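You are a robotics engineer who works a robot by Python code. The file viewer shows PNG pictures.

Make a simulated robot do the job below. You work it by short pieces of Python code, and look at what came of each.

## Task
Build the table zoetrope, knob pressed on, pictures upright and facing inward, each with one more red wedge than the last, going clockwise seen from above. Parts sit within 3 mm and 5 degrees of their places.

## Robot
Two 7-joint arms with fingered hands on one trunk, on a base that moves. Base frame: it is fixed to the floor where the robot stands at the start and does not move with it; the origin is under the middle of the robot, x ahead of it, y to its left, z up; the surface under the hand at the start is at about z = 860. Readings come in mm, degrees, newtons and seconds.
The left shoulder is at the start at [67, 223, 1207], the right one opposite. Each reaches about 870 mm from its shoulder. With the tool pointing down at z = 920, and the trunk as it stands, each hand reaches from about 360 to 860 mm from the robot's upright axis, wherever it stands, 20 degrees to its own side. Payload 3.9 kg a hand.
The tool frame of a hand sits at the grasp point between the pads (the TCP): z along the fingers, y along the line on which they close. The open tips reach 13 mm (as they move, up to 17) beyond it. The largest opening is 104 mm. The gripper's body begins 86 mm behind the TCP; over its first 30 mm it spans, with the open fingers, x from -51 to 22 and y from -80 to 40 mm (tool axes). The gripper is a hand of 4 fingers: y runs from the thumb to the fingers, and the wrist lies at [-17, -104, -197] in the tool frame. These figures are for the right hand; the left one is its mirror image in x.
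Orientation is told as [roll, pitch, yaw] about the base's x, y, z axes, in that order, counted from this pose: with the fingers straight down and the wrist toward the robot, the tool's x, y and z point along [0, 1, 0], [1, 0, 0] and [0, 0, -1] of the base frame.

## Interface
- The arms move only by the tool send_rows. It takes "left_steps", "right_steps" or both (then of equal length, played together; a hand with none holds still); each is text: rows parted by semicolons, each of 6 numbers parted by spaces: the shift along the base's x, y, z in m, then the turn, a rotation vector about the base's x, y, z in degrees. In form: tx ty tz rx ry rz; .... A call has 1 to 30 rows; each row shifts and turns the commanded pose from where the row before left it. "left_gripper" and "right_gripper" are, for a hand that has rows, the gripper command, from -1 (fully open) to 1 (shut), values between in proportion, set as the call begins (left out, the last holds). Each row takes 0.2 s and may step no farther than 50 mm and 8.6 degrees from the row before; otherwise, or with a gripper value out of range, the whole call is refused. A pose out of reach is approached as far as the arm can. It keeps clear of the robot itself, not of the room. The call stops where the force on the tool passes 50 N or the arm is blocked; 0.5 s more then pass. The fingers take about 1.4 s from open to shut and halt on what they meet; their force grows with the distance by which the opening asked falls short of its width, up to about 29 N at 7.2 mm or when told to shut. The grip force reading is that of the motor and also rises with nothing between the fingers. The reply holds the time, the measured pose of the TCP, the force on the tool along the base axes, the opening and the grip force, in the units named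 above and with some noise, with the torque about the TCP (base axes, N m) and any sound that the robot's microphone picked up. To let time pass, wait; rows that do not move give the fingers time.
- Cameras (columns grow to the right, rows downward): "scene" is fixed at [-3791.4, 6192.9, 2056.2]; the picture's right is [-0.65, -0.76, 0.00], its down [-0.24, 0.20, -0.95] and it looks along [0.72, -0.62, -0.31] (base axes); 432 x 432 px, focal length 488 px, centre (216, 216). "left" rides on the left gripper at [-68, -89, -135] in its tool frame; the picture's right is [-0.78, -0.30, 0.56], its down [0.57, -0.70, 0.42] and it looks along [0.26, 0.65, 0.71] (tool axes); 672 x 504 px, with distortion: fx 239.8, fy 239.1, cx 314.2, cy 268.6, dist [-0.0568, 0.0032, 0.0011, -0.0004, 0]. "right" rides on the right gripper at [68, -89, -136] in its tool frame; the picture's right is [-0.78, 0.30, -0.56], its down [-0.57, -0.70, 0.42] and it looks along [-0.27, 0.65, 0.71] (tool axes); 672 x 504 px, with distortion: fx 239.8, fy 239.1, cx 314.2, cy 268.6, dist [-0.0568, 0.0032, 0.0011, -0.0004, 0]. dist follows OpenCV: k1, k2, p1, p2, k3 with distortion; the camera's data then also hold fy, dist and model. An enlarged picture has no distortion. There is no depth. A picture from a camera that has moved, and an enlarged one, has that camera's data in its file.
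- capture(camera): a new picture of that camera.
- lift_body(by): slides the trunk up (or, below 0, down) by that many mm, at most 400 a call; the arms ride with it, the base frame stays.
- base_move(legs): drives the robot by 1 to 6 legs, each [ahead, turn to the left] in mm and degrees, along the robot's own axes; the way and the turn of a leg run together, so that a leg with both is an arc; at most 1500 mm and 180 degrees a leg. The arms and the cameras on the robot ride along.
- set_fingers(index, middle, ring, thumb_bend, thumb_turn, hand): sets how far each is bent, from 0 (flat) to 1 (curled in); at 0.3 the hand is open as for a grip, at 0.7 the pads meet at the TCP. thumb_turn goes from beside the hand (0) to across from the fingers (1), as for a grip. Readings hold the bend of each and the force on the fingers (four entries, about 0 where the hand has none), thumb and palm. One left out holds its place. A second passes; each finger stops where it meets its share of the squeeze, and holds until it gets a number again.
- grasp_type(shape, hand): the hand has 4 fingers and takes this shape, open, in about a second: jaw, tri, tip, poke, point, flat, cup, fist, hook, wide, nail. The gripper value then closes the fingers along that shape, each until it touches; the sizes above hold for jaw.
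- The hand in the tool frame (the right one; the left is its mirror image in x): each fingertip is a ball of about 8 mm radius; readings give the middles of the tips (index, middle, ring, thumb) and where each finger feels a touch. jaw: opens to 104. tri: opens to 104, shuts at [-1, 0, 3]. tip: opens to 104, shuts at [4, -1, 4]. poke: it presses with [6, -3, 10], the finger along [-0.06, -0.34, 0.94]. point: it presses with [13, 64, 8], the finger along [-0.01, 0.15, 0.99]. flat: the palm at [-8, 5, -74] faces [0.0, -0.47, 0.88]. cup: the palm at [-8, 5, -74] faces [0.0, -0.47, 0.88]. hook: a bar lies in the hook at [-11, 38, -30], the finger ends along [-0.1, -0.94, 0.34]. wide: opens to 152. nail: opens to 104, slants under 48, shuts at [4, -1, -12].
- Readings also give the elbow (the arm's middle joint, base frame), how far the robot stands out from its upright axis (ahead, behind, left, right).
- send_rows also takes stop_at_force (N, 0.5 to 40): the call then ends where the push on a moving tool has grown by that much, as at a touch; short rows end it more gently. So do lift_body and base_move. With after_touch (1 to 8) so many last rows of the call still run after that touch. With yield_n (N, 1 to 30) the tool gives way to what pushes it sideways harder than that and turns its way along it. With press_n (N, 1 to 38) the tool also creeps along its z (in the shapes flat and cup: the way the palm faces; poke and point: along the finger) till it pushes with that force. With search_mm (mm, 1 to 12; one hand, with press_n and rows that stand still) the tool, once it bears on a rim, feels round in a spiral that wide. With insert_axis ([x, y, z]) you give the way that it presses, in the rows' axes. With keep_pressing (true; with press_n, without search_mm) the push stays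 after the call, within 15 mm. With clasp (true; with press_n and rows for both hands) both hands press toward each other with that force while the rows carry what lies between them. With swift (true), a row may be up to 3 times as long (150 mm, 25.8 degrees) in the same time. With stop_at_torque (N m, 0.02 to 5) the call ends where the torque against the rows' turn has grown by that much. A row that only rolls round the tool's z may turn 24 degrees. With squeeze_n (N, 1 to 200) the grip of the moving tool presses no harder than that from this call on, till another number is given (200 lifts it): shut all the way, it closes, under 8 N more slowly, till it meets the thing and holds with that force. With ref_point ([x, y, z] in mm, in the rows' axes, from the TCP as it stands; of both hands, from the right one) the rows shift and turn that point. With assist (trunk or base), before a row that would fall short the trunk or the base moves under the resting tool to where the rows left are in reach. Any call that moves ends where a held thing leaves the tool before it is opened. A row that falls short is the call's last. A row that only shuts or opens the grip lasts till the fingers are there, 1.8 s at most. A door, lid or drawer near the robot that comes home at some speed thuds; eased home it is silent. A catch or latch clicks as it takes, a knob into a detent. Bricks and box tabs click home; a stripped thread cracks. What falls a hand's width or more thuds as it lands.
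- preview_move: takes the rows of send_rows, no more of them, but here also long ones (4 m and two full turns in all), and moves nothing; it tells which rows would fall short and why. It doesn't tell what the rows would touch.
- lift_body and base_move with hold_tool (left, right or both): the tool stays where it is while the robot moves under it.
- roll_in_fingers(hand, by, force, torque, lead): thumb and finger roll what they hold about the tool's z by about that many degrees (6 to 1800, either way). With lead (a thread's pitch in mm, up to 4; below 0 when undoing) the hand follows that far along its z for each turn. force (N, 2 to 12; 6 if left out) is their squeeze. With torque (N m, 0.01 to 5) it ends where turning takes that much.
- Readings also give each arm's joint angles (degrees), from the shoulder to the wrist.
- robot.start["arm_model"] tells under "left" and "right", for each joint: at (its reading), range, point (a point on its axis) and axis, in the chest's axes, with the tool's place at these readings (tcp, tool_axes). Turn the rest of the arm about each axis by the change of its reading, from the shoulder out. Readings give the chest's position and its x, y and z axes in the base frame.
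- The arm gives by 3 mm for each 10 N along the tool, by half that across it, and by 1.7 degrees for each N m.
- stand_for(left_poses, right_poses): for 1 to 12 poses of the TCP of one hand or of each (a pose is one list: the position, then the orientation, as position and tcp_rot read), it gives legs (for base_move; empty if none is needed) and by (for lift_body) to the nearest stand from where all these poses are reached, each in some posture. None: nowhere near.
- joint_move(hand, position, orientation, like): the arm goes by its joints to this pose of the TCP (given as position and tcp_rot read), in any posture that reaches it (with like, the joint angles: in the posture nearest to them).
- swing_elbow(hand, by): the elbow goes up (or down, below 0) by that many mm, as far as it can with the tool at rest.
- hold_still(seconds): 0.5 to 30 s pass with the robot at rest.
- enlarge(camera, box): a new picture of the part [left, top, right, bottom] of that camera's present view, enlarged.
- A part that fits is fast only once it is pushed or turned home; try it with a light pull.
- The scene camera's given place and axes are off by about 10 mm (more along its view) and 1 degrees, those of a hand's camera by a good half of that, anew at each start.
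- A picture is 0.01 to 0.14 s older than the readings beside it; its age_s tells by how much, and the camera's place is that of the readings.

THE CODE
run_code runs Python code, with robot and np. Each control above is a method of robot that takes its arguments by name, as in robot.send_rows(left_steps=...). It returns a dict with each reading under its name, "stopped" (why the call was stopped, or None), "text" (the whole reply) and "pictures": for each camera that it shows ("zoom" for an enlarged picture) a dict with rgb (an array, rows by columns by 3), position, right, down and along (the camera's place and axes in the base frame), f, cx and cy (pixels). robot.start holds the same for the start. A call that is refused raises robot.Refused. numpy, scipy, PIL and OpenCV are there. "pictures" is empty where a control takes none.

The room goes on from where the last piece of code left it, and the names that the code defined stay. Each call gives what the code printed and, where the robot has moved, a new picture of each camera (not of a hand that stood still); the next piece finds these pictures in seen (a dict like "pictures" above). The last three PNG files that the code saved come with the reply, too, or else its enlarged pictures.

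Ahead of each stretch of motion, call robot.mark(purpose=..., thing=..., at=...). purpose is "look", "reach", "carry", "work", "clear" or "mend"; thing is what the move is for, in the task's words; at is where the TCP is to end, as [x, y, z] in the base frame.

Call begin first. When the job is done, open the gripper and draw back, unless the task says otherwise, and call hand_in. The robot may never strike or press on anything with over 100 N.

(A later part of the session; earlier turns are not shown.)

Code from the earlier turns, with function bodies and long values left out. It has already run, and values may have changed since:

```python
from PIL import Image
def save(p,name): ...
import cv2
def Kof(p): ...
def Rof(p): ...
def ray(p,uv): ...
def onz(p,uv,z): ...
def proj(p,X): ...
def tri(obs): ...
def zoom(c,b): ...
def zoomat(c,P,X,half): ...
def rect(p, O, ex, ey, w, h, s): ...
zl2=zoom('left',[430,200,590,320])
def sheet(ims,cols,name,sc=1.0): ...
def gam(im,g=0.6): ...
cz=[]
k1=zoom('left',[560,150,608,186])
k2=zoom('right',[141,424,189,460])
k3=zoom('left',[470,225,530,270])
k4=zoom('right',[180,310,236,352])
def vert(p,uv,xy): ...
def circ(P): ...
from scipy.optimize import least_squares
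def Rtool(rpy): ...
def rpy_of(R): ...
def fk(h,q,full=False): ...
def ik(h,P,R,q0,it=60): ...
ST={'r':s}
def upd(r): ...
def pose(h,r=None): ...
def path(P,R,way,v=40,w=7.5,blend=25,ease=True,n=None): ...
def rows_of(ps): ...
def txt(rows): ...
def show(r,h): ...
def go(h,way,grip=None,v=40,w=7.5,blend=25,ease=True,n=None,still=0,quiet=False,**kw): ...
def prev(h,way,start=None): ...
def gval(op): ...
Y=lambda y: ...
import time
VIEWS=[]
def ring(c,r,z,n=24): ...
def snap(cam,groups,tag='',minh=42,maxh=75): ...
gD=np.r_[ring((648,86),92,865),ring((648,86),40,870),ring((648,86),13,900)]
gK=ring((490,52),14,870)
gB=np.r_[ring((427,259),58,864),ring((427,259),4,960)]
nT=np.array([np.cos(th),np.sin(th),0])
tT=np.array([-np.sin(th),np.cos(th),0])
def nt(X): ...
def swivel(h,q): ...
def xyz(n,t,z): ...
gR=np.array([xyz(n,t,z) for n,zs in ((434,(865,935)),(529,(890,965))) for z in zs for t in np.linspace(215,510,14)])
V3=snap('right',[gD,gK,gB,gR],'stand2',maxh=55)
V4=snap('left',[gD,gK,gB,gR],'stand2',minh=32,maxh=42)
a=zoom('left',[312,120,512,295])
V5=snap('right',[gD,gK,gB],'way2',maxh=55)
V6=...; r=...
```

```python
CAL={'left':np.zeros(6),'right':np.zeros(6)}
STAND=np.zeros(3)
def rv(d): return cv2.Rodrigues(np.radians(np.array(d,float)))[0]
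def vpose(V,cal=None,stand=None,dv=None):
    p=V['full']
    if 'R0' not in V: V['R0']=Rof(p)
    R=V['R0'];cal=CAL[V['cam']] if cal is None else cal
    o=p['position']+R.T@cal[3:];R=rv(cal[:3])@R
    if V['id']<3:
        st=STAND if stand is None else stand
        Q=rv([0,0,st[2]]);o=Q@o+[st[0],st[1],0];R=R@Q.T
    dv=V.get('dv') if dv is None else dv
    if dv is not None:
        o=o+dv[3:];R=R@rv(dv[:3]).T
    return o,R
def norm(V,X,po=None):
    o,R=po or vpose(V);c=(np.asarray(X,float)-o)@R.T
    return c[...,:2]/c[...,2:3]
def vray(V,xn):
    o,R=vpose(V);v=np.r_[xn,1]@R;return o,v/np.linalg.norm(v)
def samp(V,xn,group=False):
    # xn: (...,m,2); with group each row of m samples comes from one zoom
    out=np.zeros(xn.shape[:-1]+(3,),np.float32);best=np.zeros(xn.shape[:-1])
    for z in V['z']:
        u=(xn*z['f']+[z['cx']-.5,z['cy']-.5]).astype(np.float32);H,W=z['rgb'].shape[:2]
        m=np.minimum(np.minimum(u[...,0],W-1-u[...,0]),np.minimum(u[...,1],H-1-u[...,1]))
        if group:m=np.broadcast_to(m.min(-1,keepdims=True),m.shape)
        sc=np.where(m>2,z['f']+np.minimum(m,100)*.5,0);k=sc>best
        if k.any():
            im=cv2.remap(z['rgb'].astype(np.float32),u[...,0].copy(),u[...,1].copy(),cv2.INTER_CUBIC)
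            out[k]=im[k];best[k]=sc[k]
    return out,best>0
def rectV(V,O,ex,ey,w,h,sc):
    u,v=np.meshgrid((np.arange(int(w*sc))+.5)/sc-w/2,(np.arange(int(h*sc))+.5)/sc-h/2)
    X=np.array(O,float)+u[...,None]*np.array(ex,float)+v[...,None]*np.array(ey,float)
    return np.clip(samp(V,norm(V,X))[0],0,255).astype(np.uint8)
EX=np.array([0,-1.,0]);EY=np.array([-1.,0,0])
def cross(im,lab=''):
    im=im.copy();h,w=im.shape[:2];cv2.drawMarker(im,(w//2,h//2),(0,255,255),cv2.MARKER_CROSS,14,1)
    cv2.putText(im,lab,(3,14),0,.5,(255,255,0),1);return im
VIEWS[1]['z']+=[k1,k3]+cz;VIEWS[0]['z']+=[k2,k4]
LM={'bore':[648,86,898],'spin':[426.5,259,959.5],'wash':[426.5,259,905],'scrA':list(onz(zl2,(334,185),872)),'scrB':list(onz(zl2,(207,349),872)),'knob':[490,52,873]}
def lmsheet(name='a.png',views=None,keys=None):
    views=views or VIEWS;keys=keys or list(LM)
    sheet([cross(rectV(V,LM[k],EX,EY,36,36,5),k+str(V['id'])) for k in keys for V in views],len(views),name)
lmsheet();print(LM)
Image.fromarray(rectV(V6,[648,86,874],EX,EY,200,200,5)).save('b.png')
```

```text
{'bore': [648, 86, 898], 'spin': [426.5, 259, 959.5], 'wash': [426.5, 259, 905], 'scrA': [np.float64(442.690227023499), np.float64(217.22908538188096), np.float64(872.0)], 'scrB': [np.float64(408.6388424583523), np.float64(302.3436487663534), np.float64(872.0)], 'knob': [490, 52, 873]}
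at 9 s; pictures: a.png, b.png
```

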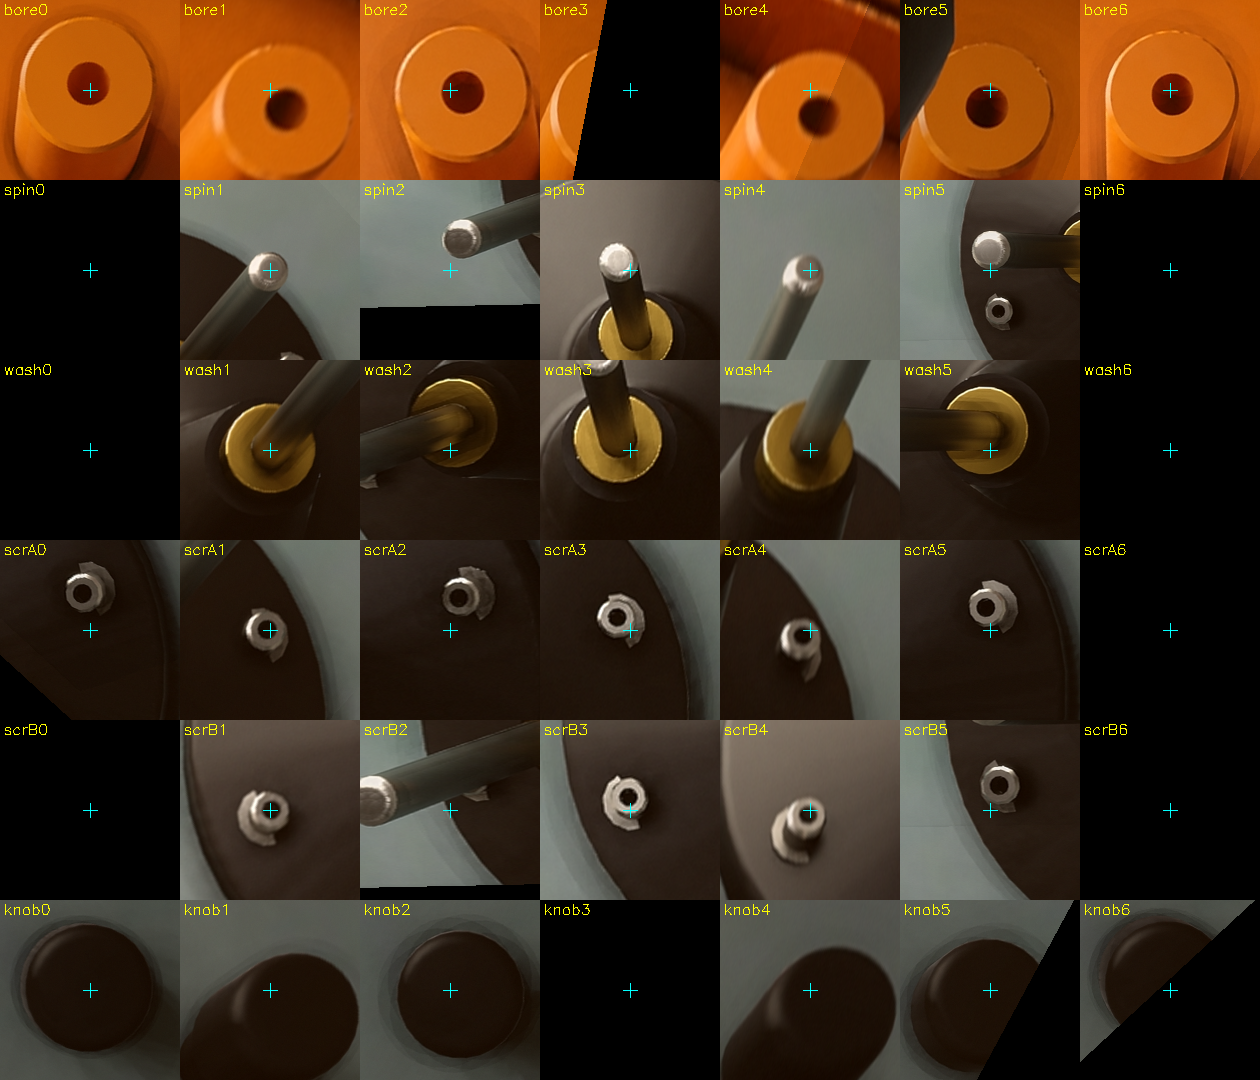

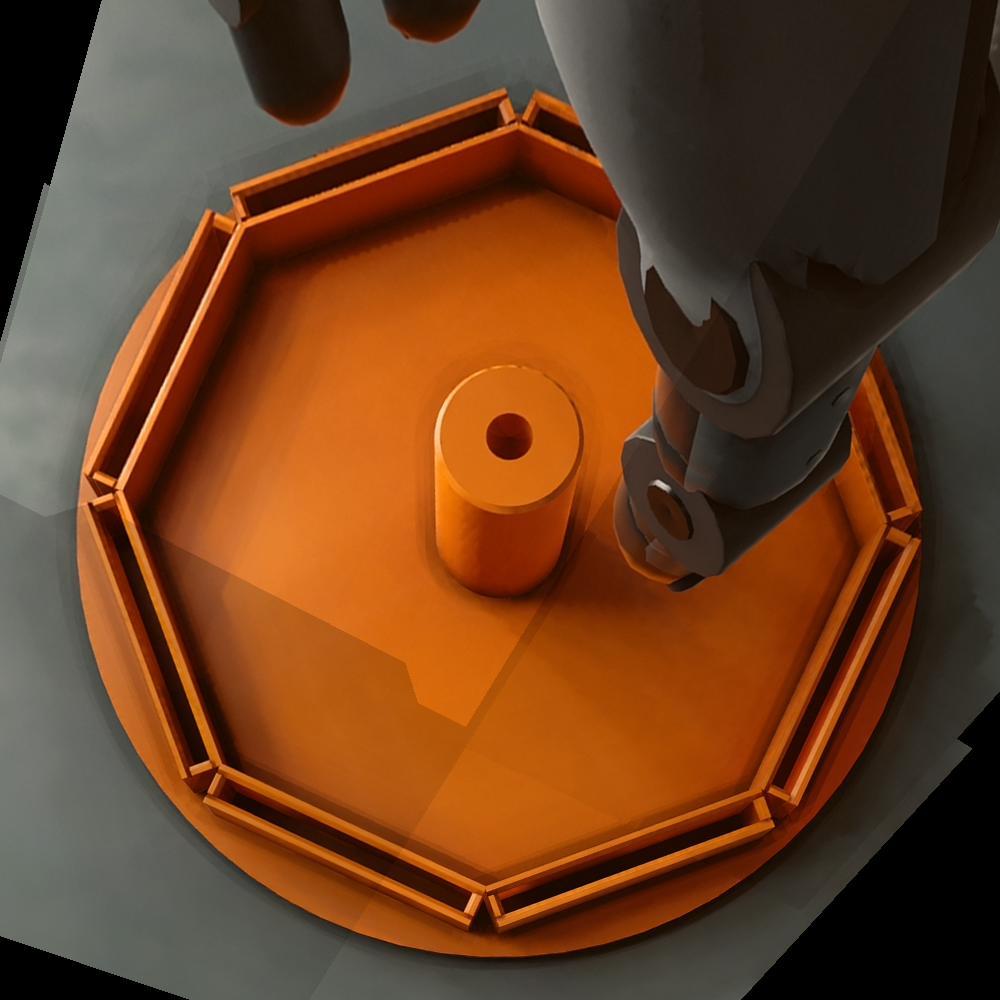

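```python
clk={'bore':{0:(88,83),1:(106,109),2:(102,92),4:(99,116),5:(87,107),6:(92,94)},
'spin':{1:(88,90),2:(101,58),3:(77,80),4:(84,91),5:(90,69)},
'wash':{1:(90,88),2:(93,63),3:(78,79),4:(88,84),5:(84,71)},
'scrA':{0:(82,53),1:(87,90),2:(98,57),3:(77,77),4:(83,95),5:(86,67)},
'scrB':{1:(90,90),3:(88,77),4:(89,94),5:(99,66)}}
PO=[]
for k,d in clk.items():
    for i,(u,v) in d.items():
        PO.append((k,i,norm(VIEWS[i],np.array(LM[k])+EX*(u-90)/5+EY*(v-90)/5)))
keys=list(clk)
def f(x):
    cal={'left':x[:6],'right':x[6:12]};st=x[12:15];L=dict(zip(keys,x[15:].reshape(-1,3)));res=[]
    for k,i,xn in PO:
        V=VIEWS[i];po=vpose(V,cal[V['cam']],st);res+=list((norm(V,L[k],po)-xn)*np.dot(L[k]-po[0],po[1][2])/0.3)
    res+=list(x[:12]/np.array([.4]*3+[3]*3+[.4]*3+[3]*3))+list(st/[2,2,.3])+list((L['spin'][:2]-L['wash'][:2])/.1)
    return np.array(res)
o=least_squares(f,np.r_[np.zeros(15),np.array([LM[k] for k in keys]).ravel()])
np.set_printoptions(precision=2)
print(o.x[:15],o.x[15:].reshape(-1,3),o.fun*.3,np.sqrt(np.diag(np.linalg.inv(o.jac.T@o.jac))))
CAL['left']=o.x[:6];CAL['right']=o.x[6:12];STAND=o.x[12:15]
for k,X in zip(keys,o.x[15:].reshape(-1,3)):LM[k]=X
lmsheet()
UP=np.array([0,0,1.])
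ims=[cross(rectV(V,xyz(n,t,z),-tT,-UP,90,110,5)) for V in (V4,V3) for n,t,z in ((529,249,925),(529,324,925),(434,252,900))]
sheet(ims,3,'b.png')
a=zoomat('right',V6['full'],[600,140,874],30);b=zoomat('right',V6['full'],[690,115,874],30);c=zoomat('right',V6['full'],[575,100,874],30);d=zoomat('right',V6['full'],[650,165,874],30)
V6['z']+=[a,b,c,d];sheet([z['rgb'] for z in (a,b,c,d)],2,'c.png')
```

```text
[-0.43 -0.07 -0.06 -3.64  0.59  7.12 -0.03 -0.14 -0.2   4.18 -0.25 -1.61  0.06 -0.18  0.05] [[652.91  83.21 894.57]
 [433.67 262.15 955.4 ]
 [433.58 262.15 902.14]
 [450.76 219.45 866.19]
 [416.22 304.78 866.61]] [ 0.15  0.44 -0.73 -0.1  -0.19  0.44 -0.3  -0.3   0.17  0.03 -0.39  0.21 -0.25 -0.13 -0.38 -0.04 -0.17 -0.08  0.36  0.27  0.03 -0.04 -0.14 -0.08  0.06  0.1
  0.31 -0.32  0.38  0.16  0.38 -0.02 -0.11 -0.32 -0.24 -0.15 -0.2   0.22 -0.01 -0.01  0.31  0.16  0.01 -0.11  0.27 -0.09  0.17 -0.32  0.3   0.27  0.2  -0.2
 -0.32 -0.06 -0.05 -0.36  0.06  0.71 -0.03 -0.1  -0.15  0.42 -0.03 -0.16  0.01 -0.03  0.05  0.26  0.  ] [0.15 0.11 0.09 1.51 1.21 1.77 0.07 0.14 0.12 1.34 1.29 1.75 0.51 0.61 0.05 0.75 0.72 2.52 0.38 0.45 2.31 0.38 0.44 2.36 0.36 0.4  2.4  0.41 0.42 2.4 ]
at 9 s; pictures: a.png, b.png, c.png
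```

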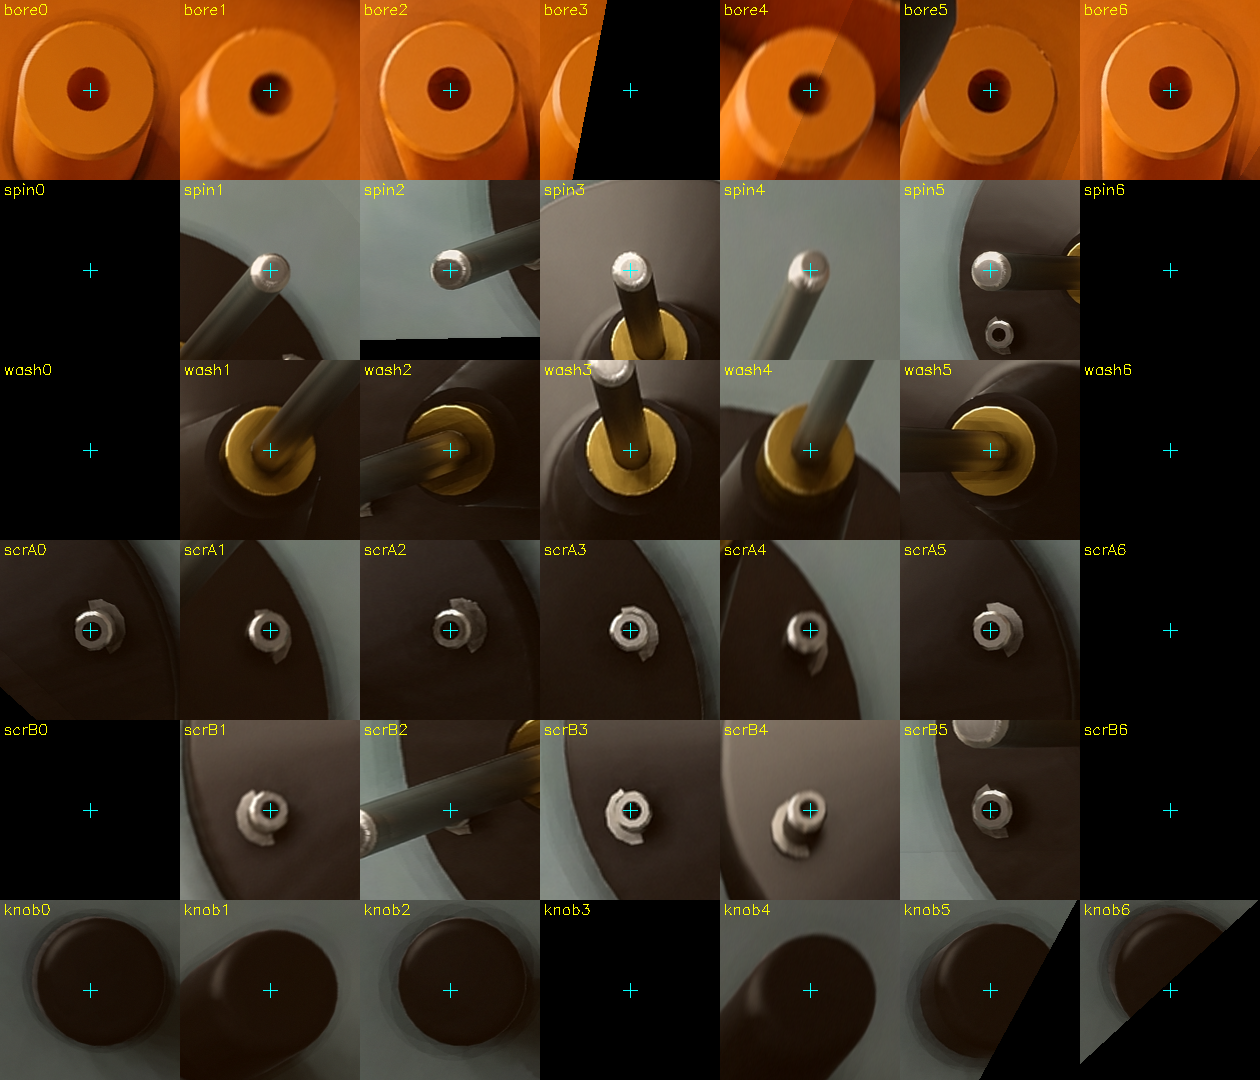

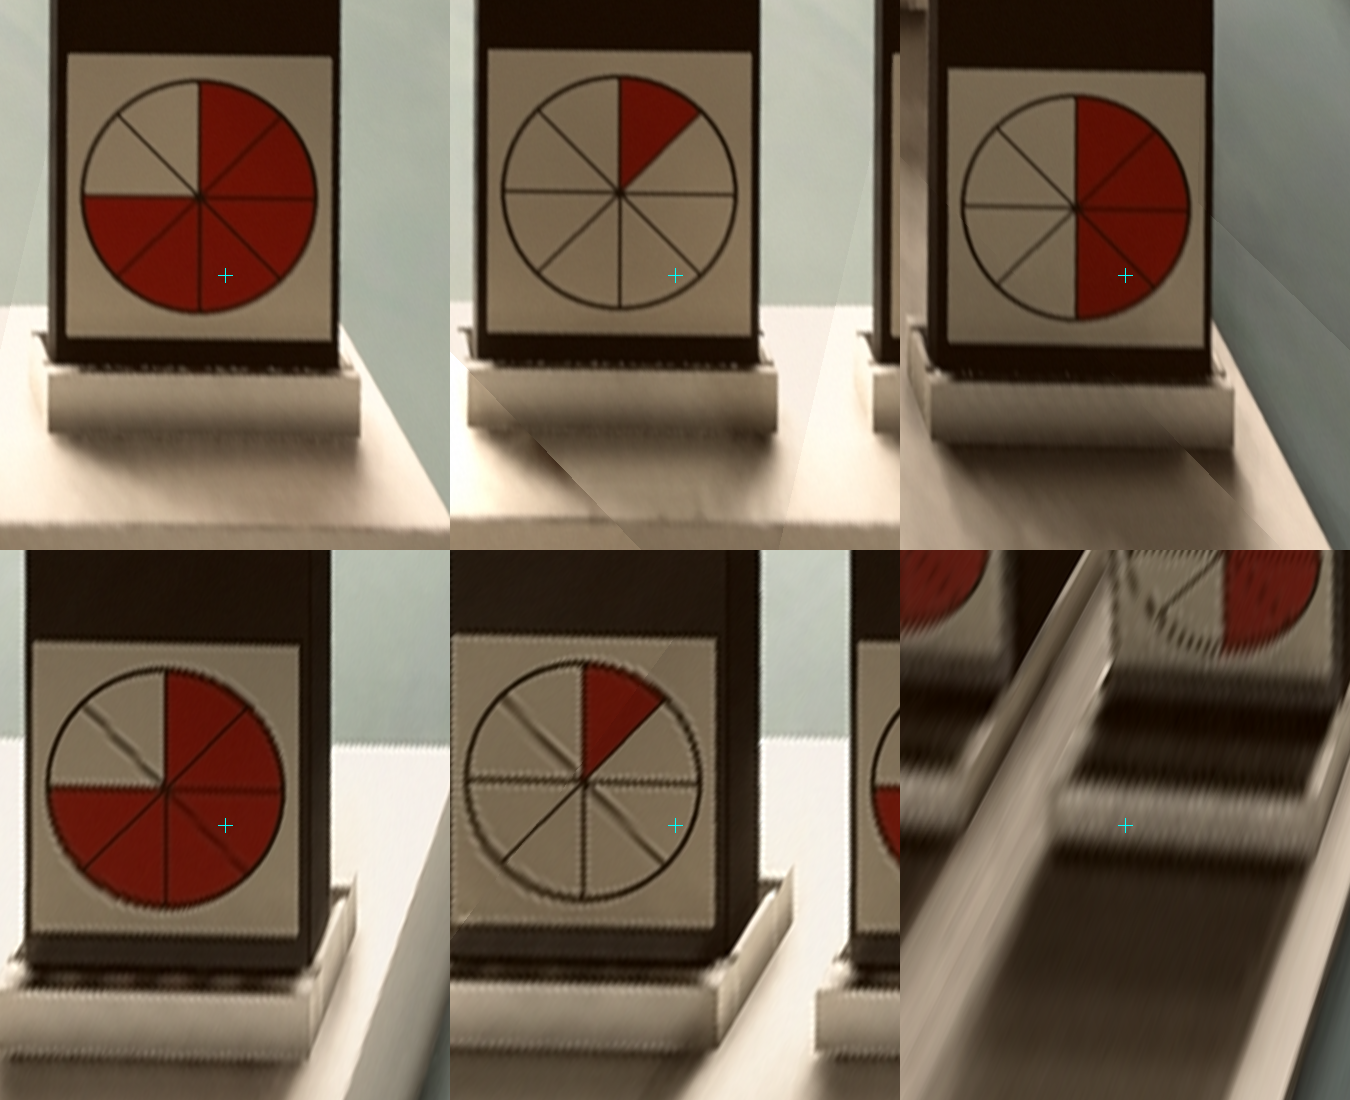

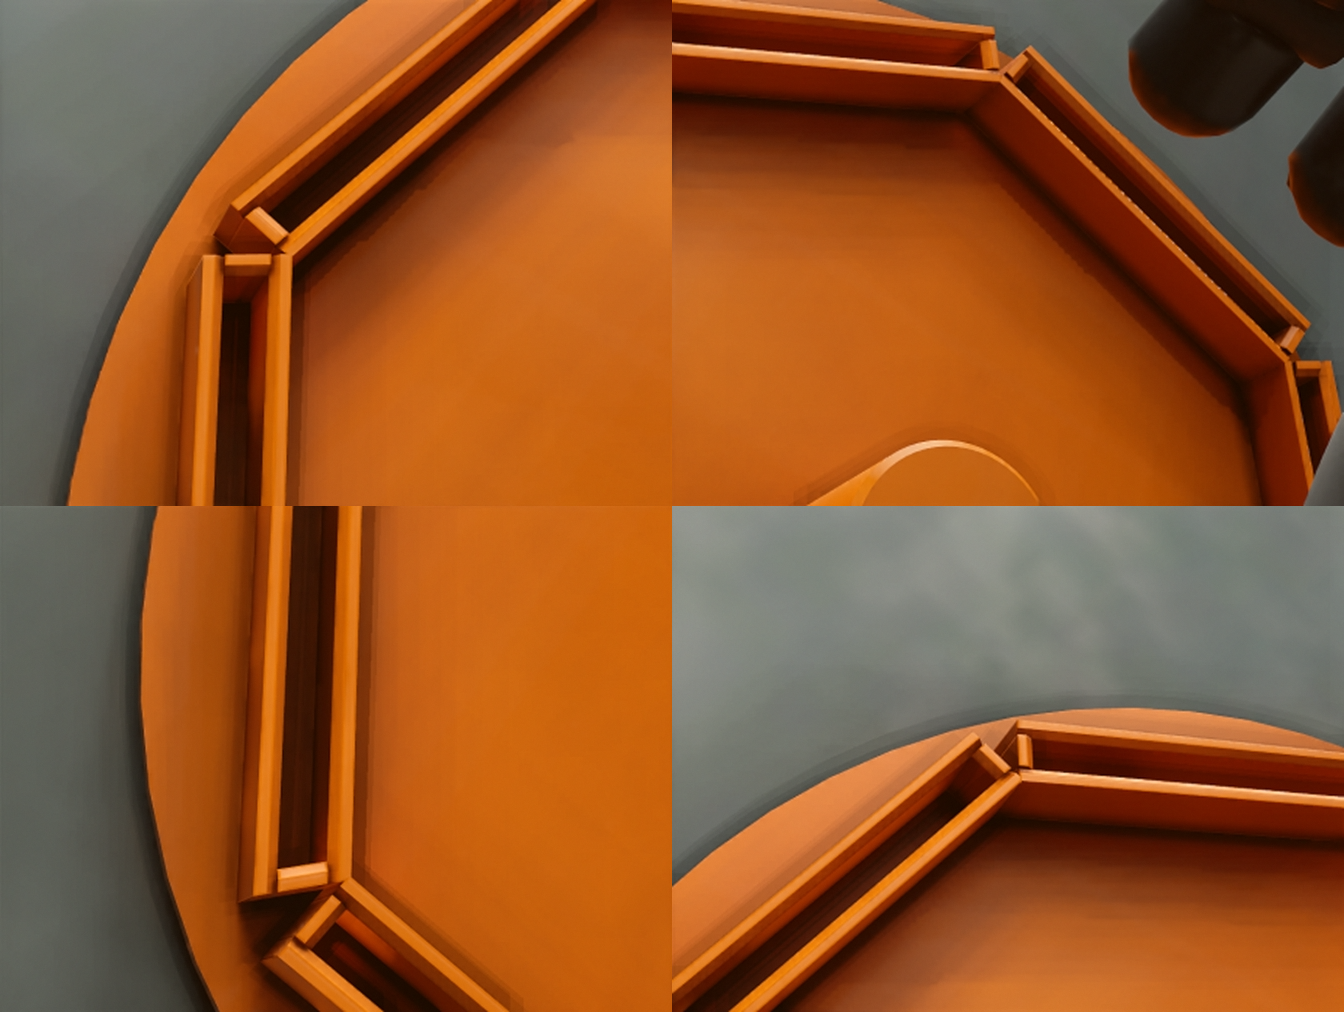

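```python
from scipy.ndimage import gaussian_filter1d
# object models: samples = (base, {dim:vec}, tangent, normal, polarity(+1: brighter along normal), channel, kind)
DIM={'ap':77.5,'hg':2.3,'hub':25.,'rb':4.3,'rd':91.,'zd':-10.,'cw':26.5,'ct':28.3,'cb':28.3,'cr':23.6,'rw':9.,'rs':4.,'rh':1.9}
def m_disc():
    S=[]
    for k in range(8):
        a=np.radians(45*k);e=np.array([np.cos(a),np.sin(a),0]);t=np.array([-np.sin(a),np.cos(a),0])
        for u in np.linspace(-24,24,13):
            for sg in (1,-1): S.append((t*u,{'ap':e,'hg':sg*e},t,sg*e,1,'R','slot'))
    for a in np.linspace(0,2*np.pi,24,endpoint=False):
        e=np.array([np.cos(a),np.sin(a),0]);t=np.array([-np.sin(a),np.cos(a),0])
        S.append((0*e,{'rb':e,'hub':UP},t,e,1,'R','bore'))
    return S
def m_card():
    # local: x = into the card (away from viewer), y = viewer's left, z = up; origin at the pie's centre on the picture face
    S=[];ey=np.array([0,1.,0])
    for u in np.linspace(-24,24,13):
        for sg in (1,-1): S.append((UP*u,{'cw':sg*ey},UP,sg*ey,-1,'G','cream'))
    for u in np.linspace(-23,23,13):
        S.append((ey*u,{'ct':UP},ey,UP,-1,'G','cream'));S.append((ey*u,{'cb':-UP},ey,-UP,-1,'G','cream'))
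    for a in np.radians(np.arange(0,360,11.25)+5.6):
        e=np.array([0,np.cos(a),np.sin(a)]);t=np.array([0,-np.sin(a),np.cos(a)])
        S.append((0*e,{'cr':e},t,e,1,'G','pie'))
    return S
def m_ring(dim,pol,kind,ch='R',n=16):
    return [(np.zeros(3),{dim:np.array([np.cos(a),np.sin(a),0])},np.array([-np.sin(a),np.cos(a),0]),np.array([np.cos(a),np.sin(a),0]),pol,ch,kind) for a in np.linspace(0,2*np.pi,n,endpoint=False)]
DK=list(DIM)
def pack(S):
    B=np.zeros((len(S),len(DK),3))
    for i,x in enumerate(S):
        for k,v in x[1].items():B[i,DK.index(k)]=v
    return dict(b=np.array([x[0] for x in S]),B=B,t=np.array([x[2] for x in S]),n=np.array([x[3] for x in S]),pol=np.array([x[4] for x in S]),ch=np.array(['RGB'.index(x[5]) for x in S]),kind=np.array([x[6] for x in S]))
MOD={'disc':pack(m_disc()),'card':pack(m_card()),'wash':pack(m_ring('rw',-1,'wash',n=32)),'scr':pack(m_ring('rh',1,'scr'))}
def oR(p): return rv([0,0,p[5]])@rv([p[3],p[4],0])
def opts(mod,p,dim=None,idx=slice(None)):
    M=MOD[mod];d=np.array([DIM[k] for k in DK]) if dim is None else dim
    return (M['b'][idx]+np.einsum('ijk,j->ik',M['B'][idx],d))@oR(p).T+p[:3]
def edges(V,mod,p,rng=1.2,thr=14,sel=None):
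    M=MOD[mod];X=opts(mod,p);R=oR(p);o,Rc=vpose(V)
    T=M['t']@R.T;N=M['n']@R.T;view=o-X;dist=np.linalg.norm(view,axis=1);view/=dist[:,None]
    dep=(X-o)@Rc[2]
    ok=dep>30
    if sel is not None: ok&=sel
    up=R[:,2]
    ang=np.degrees(np.arctan2((view*N).sum(1),view@up))
    ok&=~((M['kind']=='slot')&(abs(ang)>43))
    ok&=~((M['kind']=='wash')&(ang>12))
    if mod=='card': ok&=(-view@R[:,0])>0.17
    x0=norm(V,X);ti=norm(V,X+T)-x0;ni=norm(V,X+N)-x0
    tl=np.linalg.norm(ti,axis=1);tu=ti/tl[:,None];nu=np.c_[-tu[:,1],tu[:,0]];nu*=np.sign((nu*ni).sum(1))[:,None]
    scl=np.maximum(abs((nu*ni).sum(1)),.5/dep) # image units per mm
    d=np.arange(-rng-.5,rng+.501,.05)
    prof=0;good=ok.copy()
    half=np.where(np.isin(M['kind'],['slot','cream']),1.2,.3)
    for k in (-1,-.5,0,.5,1):
        xs=x0[:,None]+(ti*half[:,None]*k)[:,None]+nu[:,None]*(d[None,:,None]*scl[:,None,None])
        c,g=samp(V,xs,True);prof=prof+c/5;good&=g.all(1)
    pr=prof[np.arange(len(X)),:,M['ch']]
    g=gaussian_filter1d(pr,2.,axis=1,order=1,mode='nearest')*M['pol'][:,None]/.05
    j=g[:,10:-10].argmax(1)+10;i=np.arange(len(X))
    a,b,c=g[i,j-1],g[i,j],g[i,j+1];good&=(b>=a)&(b>=c)&(b>thr)
    off=d[j]+.05*np.clip((a-c)/(2*(a-2*b+c)-1e-9),-1,1)
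    bright=prof[i,np.clip(j+8*M['pol'],0,len(d)-1)]
    if mod=='disc': good&=(bright[:,0]>1.5*bright[:,2]+25)
    if mod=='card': good&=(bright[:,1]>45)&(bright[:,1]>.7*bright[:,0])
    xo=x0+nu*(off*scl)[:,None]
    k=np.where(good)[0]
    # metric scale: mm across the ray per image unit
    u3=np.c_[x0,np.ones(len(X))];pl=np.cross(u3,np.c_[tu,np.zeros(len(X))])
    w=dep/np.linalg.norm(pl,axis=1)
    return dict(V=V,mod=mod,idx=k,xo=xo[k],nu=nu[k],w=w[k],g=b[k])
def eres(E,p,po=None,dim=None):
    return ((norm(E['V'],opts(E['mod'],p,dim,E['idx']),po)-E['xo'])*E['nu']).sum(1)*E['w']
def fit1(Vs,mod,p,rngs=(2.,1.2,.7,.6),free=range(6),prior=None,thr=14,sel=None):
    p=np.array(p,float);free=list(free);p0=p.copy()
    for rg in rngs:
        Es=[edges(V,mod,p,rg,thr,sel) for V in Vs]
        def f(x):
            q=p.copy();q[free]=x
            return np.concatenate([eres(E,q) for E in Es]+[.1*((q-p0)/(np.array(prior) if prior is not None else 100.))[free]])
        o=least_squares(f,p[free],loss='cauchy',f_scale=max(.1,rg/5));p[free]=o.x
    rs=[eres(E,p) for E in Es]
    return p,[(len(x),round(float(np.median(abs(x))*1.5),3) if len(x) else None) for x in rs],Es
def overlay(V,mod,p,E=None,O=None,ex=EX,ey=EY,w=200,h=200,sc=4):
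    O=p[:3] if O is None else np.array(O,float);im=rectV(V,O,ex,ey,w,h,sc);o,R=vpose(V);nn=np.cross(ex,ey)
    def put(v,col):
        X=o+v*((O-o)@nn/(v@nn))[:,None]
        for x in X: cv2.circle(im,(int(round((((x-O)@ex+w/2)*sc-.5)*16)),int(round((((x-O)@ey+h/2)*sc-.5)*16))),16,col,-1,cv2.LINE_AA,4)
    put(opts(mod,p)-o,(0,255,255))
    if E is not None and len(E['idx']): put(np.c_[E['xo'],np.ones(len(E['xo']))]@R,(255,0,255))
    return im
pd=np.array([652.9,83.2,869.5,0,0,20.])
sheet([overlay(VIEWS[i],'disc',pd,sc=3) for i in (0,2,5,6)],2,'a.png')
CARDS={}
for k,n,t in [(6,531,254),(1,531,335),(8,531,415),(3,531,495),(4,436,258),(7,436,338),(2,436,418),(5,436,498)]:
    CARDS[k]=np.r_[xyz(n,t,940 if n>500 else 910),0,0,22.5]
sheet([overlay(V,'card',CARDS[k],ex=-tT,ey=-UP,w=100,h=130,sc=3) for V in (V4,V3) for k in (3,8,1,6)]+[overlay(V4,'card',CARDS[k],ex=-tT,ey=-UP,w=100,h=130,sc=3) for k in (5,2,7,4)],4,'b.png')
```

```text
at 9 s; pictures: a.png, b.png
```

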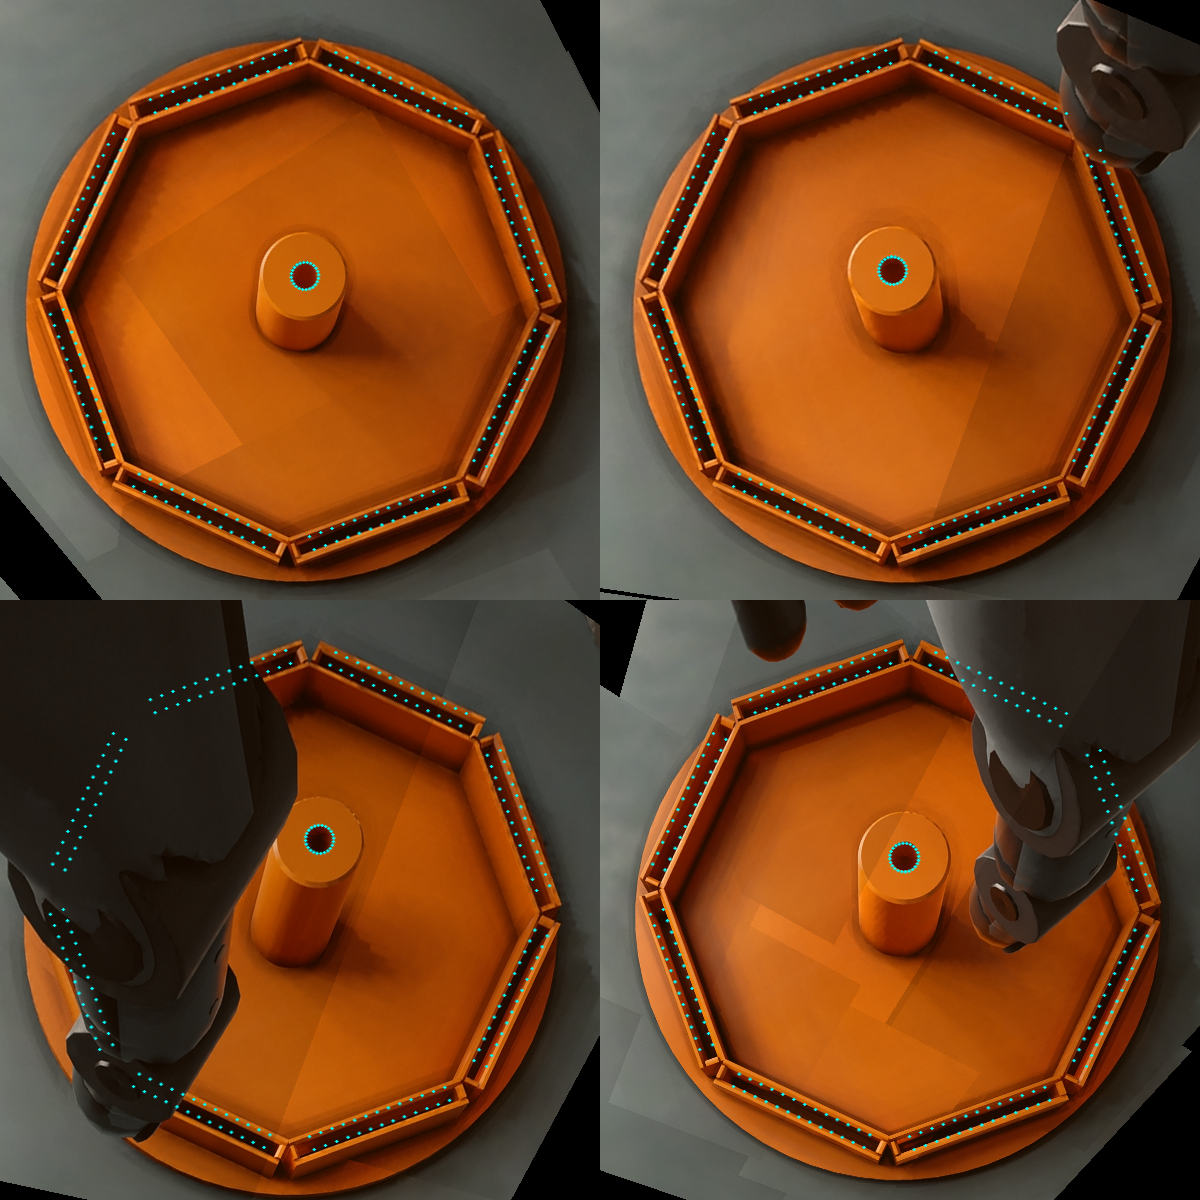

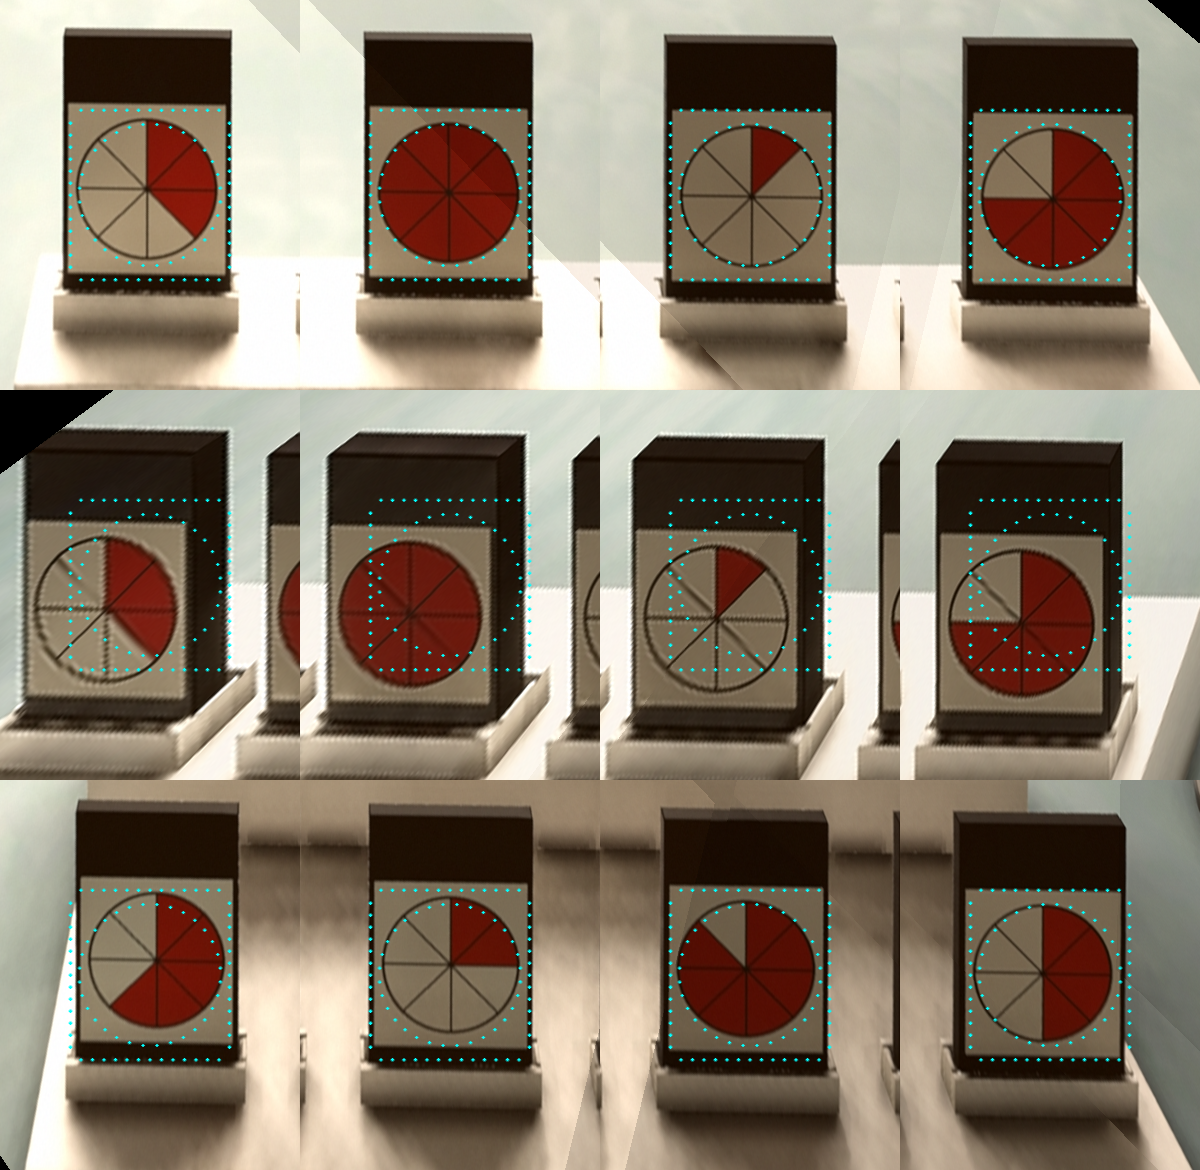

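```python
def triV(obs):
    A=np.zeros((3,3));b=np.zeros(3)
    for V,xn in obs:
        o,v=vray(V,xn);M=np.eye(3)-np.outer(v,v);A+=M;b+=M@o
    return np.linalg.solve(A,b)
def cpix(V,k,u,v): return norm(V,CARDS[k][:3]-tT*(u-150)/3-UP*(v-195)/3)
zn=lambda z,uv:(np.array(uv,float)+.5-[z['cx'],z['cy']])/z['f']
new={}
for k,a,b in [(3,(147,188),(107,219)),(8,(148,192),(110,224)),(1,(152,196),(117,229)),(6,(153,199),(121,233))]:
    new[k]=triV([(V4,cpix(V4,k,*a)),(V3,cpix(V3,k,*b))])
V1=VIEWS[1]
for k,a,z,b in [(4,(143,193),cz[4],(333,265)),(7,(146,189),cz[5],(346,248)),(2,(151,185),cz[6],(337,254))]:
    new[k]=triV([(V4,cpix(V4,k,*a)),(V1,zn(z,b))])
o,v=vray(V4,cpix(V4,5,157,180));new[5]=o+v*(new[2][2]-o[2])/v[2]
for k in new: CARDS[k][:3]=new[k];CARDS[k][5]=23.3;print(k,nt(new[k]))
DIM.update(cw=27.,ct=28.8,cb=28.8,cr=24.)
OBJ={'disc':('disc',pd.copy(),[0,1,2,3,5,6]),'wash':('wash',np.r_[LM['wash'],0,0,0],[1,2,3,4,5]),'scrA':('scr',np.r_[LM['scrA'],0,0,0],[0,1,2,3,4,5]),'scrB':('scr',np.r_[LM['scrB'],0,0,0],[1,3,4,5])}
for k in CARDS: OBJ['c%d'%k]=('card',CARDS[k].copy(),[4]+([3] if k in (3,8,1,6) else [])+([1] if k in (6,1,3) else []))
PRI={k:(np.array([np.nan]*3+[0,0,np.nan]),np.array([1,1,1,.15,.15,1])) for k in OBJ}
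for k in OBJ:
    if OBJ[k][0]=='card': PRI[k]=(np.array([np.nan]*3+[0,0,np.nan]),np.array([1,1,1,.5,1.5,1]))
    if OBJ[k][0] in('wash','scr'): PRI[k]=(np.array([np.nan]*3+[0,0,0]),np.array([1,1,1,.01,.01,.01]))
from scipy.sparse import lil_matrix
def BA(rng=1.,dvs=(.03,.15),sig=.2,dims=('ap','hg','hub','rb','cw','ct','cb','cr','rw','rh'),verbose=True,extra=None,names=None):
    global STAND
    names=names or list(OBJ)
    Es=[(k,edges(VIEWS[i],OBJ[k][0],OBJ[k][1],rng,sel=SEL.get((k,i)))) for k in names for i in OBJ[k][2]]
    Es=[(k,E) for k,E in Es if len(E['idx'])>5]
    vids=sorted({E['V']['id'] for k,E in Es});di=[DK.index(d) for d in dims]
    x0=np.r_[CAL['left'],CAL['right'],STAND,[DIM[d] for d in dims],np.concatenate([OBJ[k][1] for k in names]),np.concatenate([VIEWS[i].get('dv',np.zeros(6)) for i in vids])]
    a=15+len(dims);b=a+6*len(names)
    def un(x):
        dim=np.array([DIM[k] for k in DK]);dim[di]=x[15:a]
        return {'left':x[:6],'right':x[6:12]},x[12:15],dim,dict(zip(names,x[a:b].reshape(-1,6))),dict(zip(vids,x[b:].reshape(-1,6)))
    def f(x):
        cal,st,dim,ob,dv=un(x);po={i:vpose(VIEWS[i],cal[VIEWS[i]['cam']],st,dv[i]) for i in vids}
        res=[]
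        for k,E in Es:
            e=eres(E,ob[k],po[E['V']['id']],dim);c=max(.12,rng/5)
            res.append(np.sign(e)*c*np.sqrt(np.log1p((e/c)**2))/sig)
        res.append(x[:12]/np.array([.4]*3+[3.5]*3+[.4]*3+[3.5]*3));res.append(st/[.5,.5,.1])
        res.append((x[b:].reshape(-1,6)/np.array([dvs[0]]*3+[dvs[1]]*3)).ravel())
        for k in names:
            m,sd=PRI[k];res.append(np.where(np.isnan(m),(ob[k]-OBJ[k][1])/30,(ob[k]-np.nan_to_num(m))/sd))
        if extra: res.append(np.array(extra(ob,cal,dim),float))
        return np.concatenate(res)
    o=least_squares(f,x0,x_scale='jac',max_nfev=15)
    cal,st,dim,ob,dv=un(o.x);CAL.update({k:v.copy() for k,v in cal.items()});STAND=st.copy()
    for k,v in zip(DK,dim):DIM[k]=float(v)
    for k in names:OBJ[k][1][:]=ob[k]
    for i in vids:VIEWS[i]['dv']=dv[i].copy()
    if verbose:
        sd=np.sqrt(np.diag(np.linalg.pinv(o.jac.T@o.jac)))
        print('cal',o.x[:15],'\n sd',sd[:15]);print({k:round(v,2) for k,v in DIM.items()})
        for j,k in enumerate(names):print(k,ob[k],'sd',sd[a+6*j:a+6*j+3],[(E['V']['id'],len(E['idx']),round(float(np.median(abs(eres(E,ob[k])))*1.5),2)) for kk,E in Es if kk==k])
        for i in vids:print(i,dv[i])
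    return Es
SEL={}
def rowz(ob,cal,dim):
    out=[]
    for row in ((3,8,1,6),(5,2,7,4)):
        z=[ob['c%d'%k][2] for k in row if 'c%d'%k in ob];out+=[(a-np.mean(z))/.15 for a in z]
    return out
t0=time.time()
BA(1.5,verbose=False,extra=rowz);BA(1.,verbose=False,extra=rowz);Es=BA(.6,extra=rowz);print(time.time()-t0)
```

```text
3 [527.25 495.25 944.28]
8 [526.62 415.64 943.85]
1 [525.96 335.39 943.47]
6 [525.1  255.64 943.7 ]
4 [440.75 256.7  903.65]
7 [441.57 336.5  903.56]
2 [442.13 416.65 904.39]
5 [443.51 496.74 904.39]
cal [-0.21 -0.12  0.14 -2.44  0.15  6.52  0.03 -0.22 -0.12  3.51 -0.52 -2.19  0.21  0.56  0.01] 
 sd [0.06 0.05 0.06 1.45 1.13 1.8  0.05 0.07 0.06 1.37 1.07 1.75 0.25 0.29 0.02]
{'ap': 77.96, 'hg': 2.84, 'hub': 25.86, 'rb': 4.32, 'rd': 91.0, 'zd': -10.0, 'cw': 26.09, 'ct': 28.19, 'cb': 28.22, 'cr': 23.41, 'rw': 8.95, 'rs': 4.0, 'rh': 1.88}
disc [653.45  83.51 867.38   0.32  -0.01  20.06] sd [0.45 0.52 2.41] [(0, 206, 0.17), (1, 145, 0.15), (2, 208, 0.18), (3, 99, 0.08), (5, 118, 0.22), (6, 185, 0.19)]
wash [433.19 261.59 902.37   0.     0.     0.  ] sd [0.46 0.42 2.4 ] [(1, 16, 0.03), (2, 15, 0.09), (3, 21, 0.05), (4, 12, 0.31), (5, 18, 0.09)]
scrA [450.42 219.01 866.54   0.     0.     0.  ] sd [0.44 0.4  2.4 ] [(0, 16, 0.05), (1, 16, 0.05), (2, 16, 0.03), (3, 16, 0.07), (4, 16, 0.11), (5, 16, 0.1)]
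scrB [415.96 304.1  866.57   0.     0.    -0.  ] sd [0.5  0.43 2.4 ] [(1, 16, 0.11), (3, 16, 0.04), (4, 16, 0.09), (5, 16, 0.05)]
c6 [386.86 436.56 943.3    0.02  -0.09  22.02] sd [0.62 0.5  2.4 ] [(4, 84, 0.07), (3, 84, 0.05), (1, 84, 0.04)]
c1 [356.9  510.63 943.08  -0.03  -0.05  22.  ] sd [0.7  0.54 2.4 ] [(4, 84, 0.06), (3, 84, 0.07), (1, 84, 0.03)]
c8 [326.94 584.64 943.17  -0.04  -0.14  21.94] sd [0.78 0.59 2.4 ] [(4, 84, 0.08), (3, 84, 0.07)]
c3 [296.91 658.7  943.27   0.03  -0.06  22.07] sd [0.86 0.65 2.41] [(4, 84, 0.08), (3, 84, 0.08), (1, 84, 0.02)]
c4 [308.06 404.75 903.51   0.01   0.02  22.08] sd [0.67 0.49 2.44] [(4, 84, 0.05)]
c7 [278.07 478.69 903.52   0.11   0.    22.15] sd [0.72 0.53 2.44] [(4, 84, 0.06)]
c2 [248.03 552.66 903.53   0.01   0.14  22.07] sd [0.78 0.59 2.44] [(4, 84, 0.05)]
c5 [218.07 626.74 903.53   0.01   0.03  22.16] sd [0.85 0.67 2.44] [(4, 84, 0.06)]
0 [-0.02 -0.01 -0.02  0.03 -0.06  0.02]
1 [ 0.02 -0.03  0.02  0.07  0.19  0.18]
2 [-0.02  0.02  0.04 -0.09 -0.08  0.08]
3 [ 0.02  0.   -0.06 -0.09  0.09  0.29]
4 [-0.04  0.02 -0.02  0.01 -0.19 -0.18]
5 [ 0.02 -0.01  0.04  0.27  0.06 -0.45]
6 [-0.    0.02  0.   -0.22 -0.    0.07]
42.0020432472229
at 9 s; pictures: none, as the robot has not moved
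```

```python
for V in VIEWS:
    P,R=pose(V['cam'],V['r']);p=V['full']
    print(V['id'],V['cam'],R.T@(p['position']-P),(V['R0']@R).ravel()*100)
def drawtips(V,z,tips,h):
    P,R=pose(h,V['r']);im=z['rgb'].copy();o,Rc=vpose(V)
    for tp in tips:
        c=P+R@np.array(tp);v=(c-o)/np.linalg.norm(c-o);a=np.cross(v,UP);a/=np.linalg.norm(a);b=np.cross(v,a)
        X=np.array([c+8*(a*np.cos(t)+b*np.sin(t)) for t in np.linspace(0,6.28,30)]+[c])
        for u in norm(V,X)*z['f']+[z['cx']-.5,z['cy']-.5]: cv2.circle(im,(int(u[0]),int(u[1])),1,(0,255,255),-1)
    return im
a=zoom('right',[280,235,370,305]);b=zoom('right',[255,335,345,405])
tp=ST['r']['right_fingertips']
sheet([gam(drawtips(V6,a,tp,'right')),gam(drawtips(V6,b,tp,'right'))],2,'a.png')
# side views on vertical planes through the axes
def side(V,c,z,w,h,sc):
    o,R=vpose(V);d=np.r_[np.array(c[:2])-o[:2],0];d/=np.linalg.norm(d);ex=np.cross(d,UP)
    return cross(gam(rectV(V,[c[0],c[1],z],ex,-UP,w,h,sc)),str(V['id']))
kn=np.array([491.3,49.8,873])
sheet([side(VIEWS[i],kn,865,50,60,8) for i in (1,4,5)]+[side(VIEWS[i],OBJ['disc'][1],875,50,60,8) for i in (1,4,5)],3,'b.png')
```

```text
0 right [  68.04  -88.56 -135.44] [-77.47  29.78 -55.78 -57.38 -70.18  42.23 -26.56  64.72  71.45]
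1 left [ -69.    -89.66 -135.16] [-77.54 -29.73  55.71  57.32 -70.15  42.36  26.49  64.78  71.43]
2 right [  68.89  -89.46 -135.98] [-77.56  29.69 -55.7  -57.25 -70.25  42.27 -26.58  64.67  71.49]
3 right [  69.34  -90.64 -134.31] [-77.58  29.52 -55.77 -57.25 -70.09  42.54 -26.53  64.93  71.28]
4 left [ -67.16  -90.35 -135.78] [-77.55 -29.38  55.88  57.18 -70.2   42.45  26.76  64.88  71.24]
5 right [  69.25  -89.46 -134.68] [-77.56  29.46 -55.83 -57.2  -70.21  42.41 -26.71  64.82  71.31]
6 right [  68.13  -89.15 -134.45] [-77.63  29.4  -55.77 -57.11 -70.25  42.47 -26.69  64.82  71.32]
at 9 s; pictures: a.png, b.png
```

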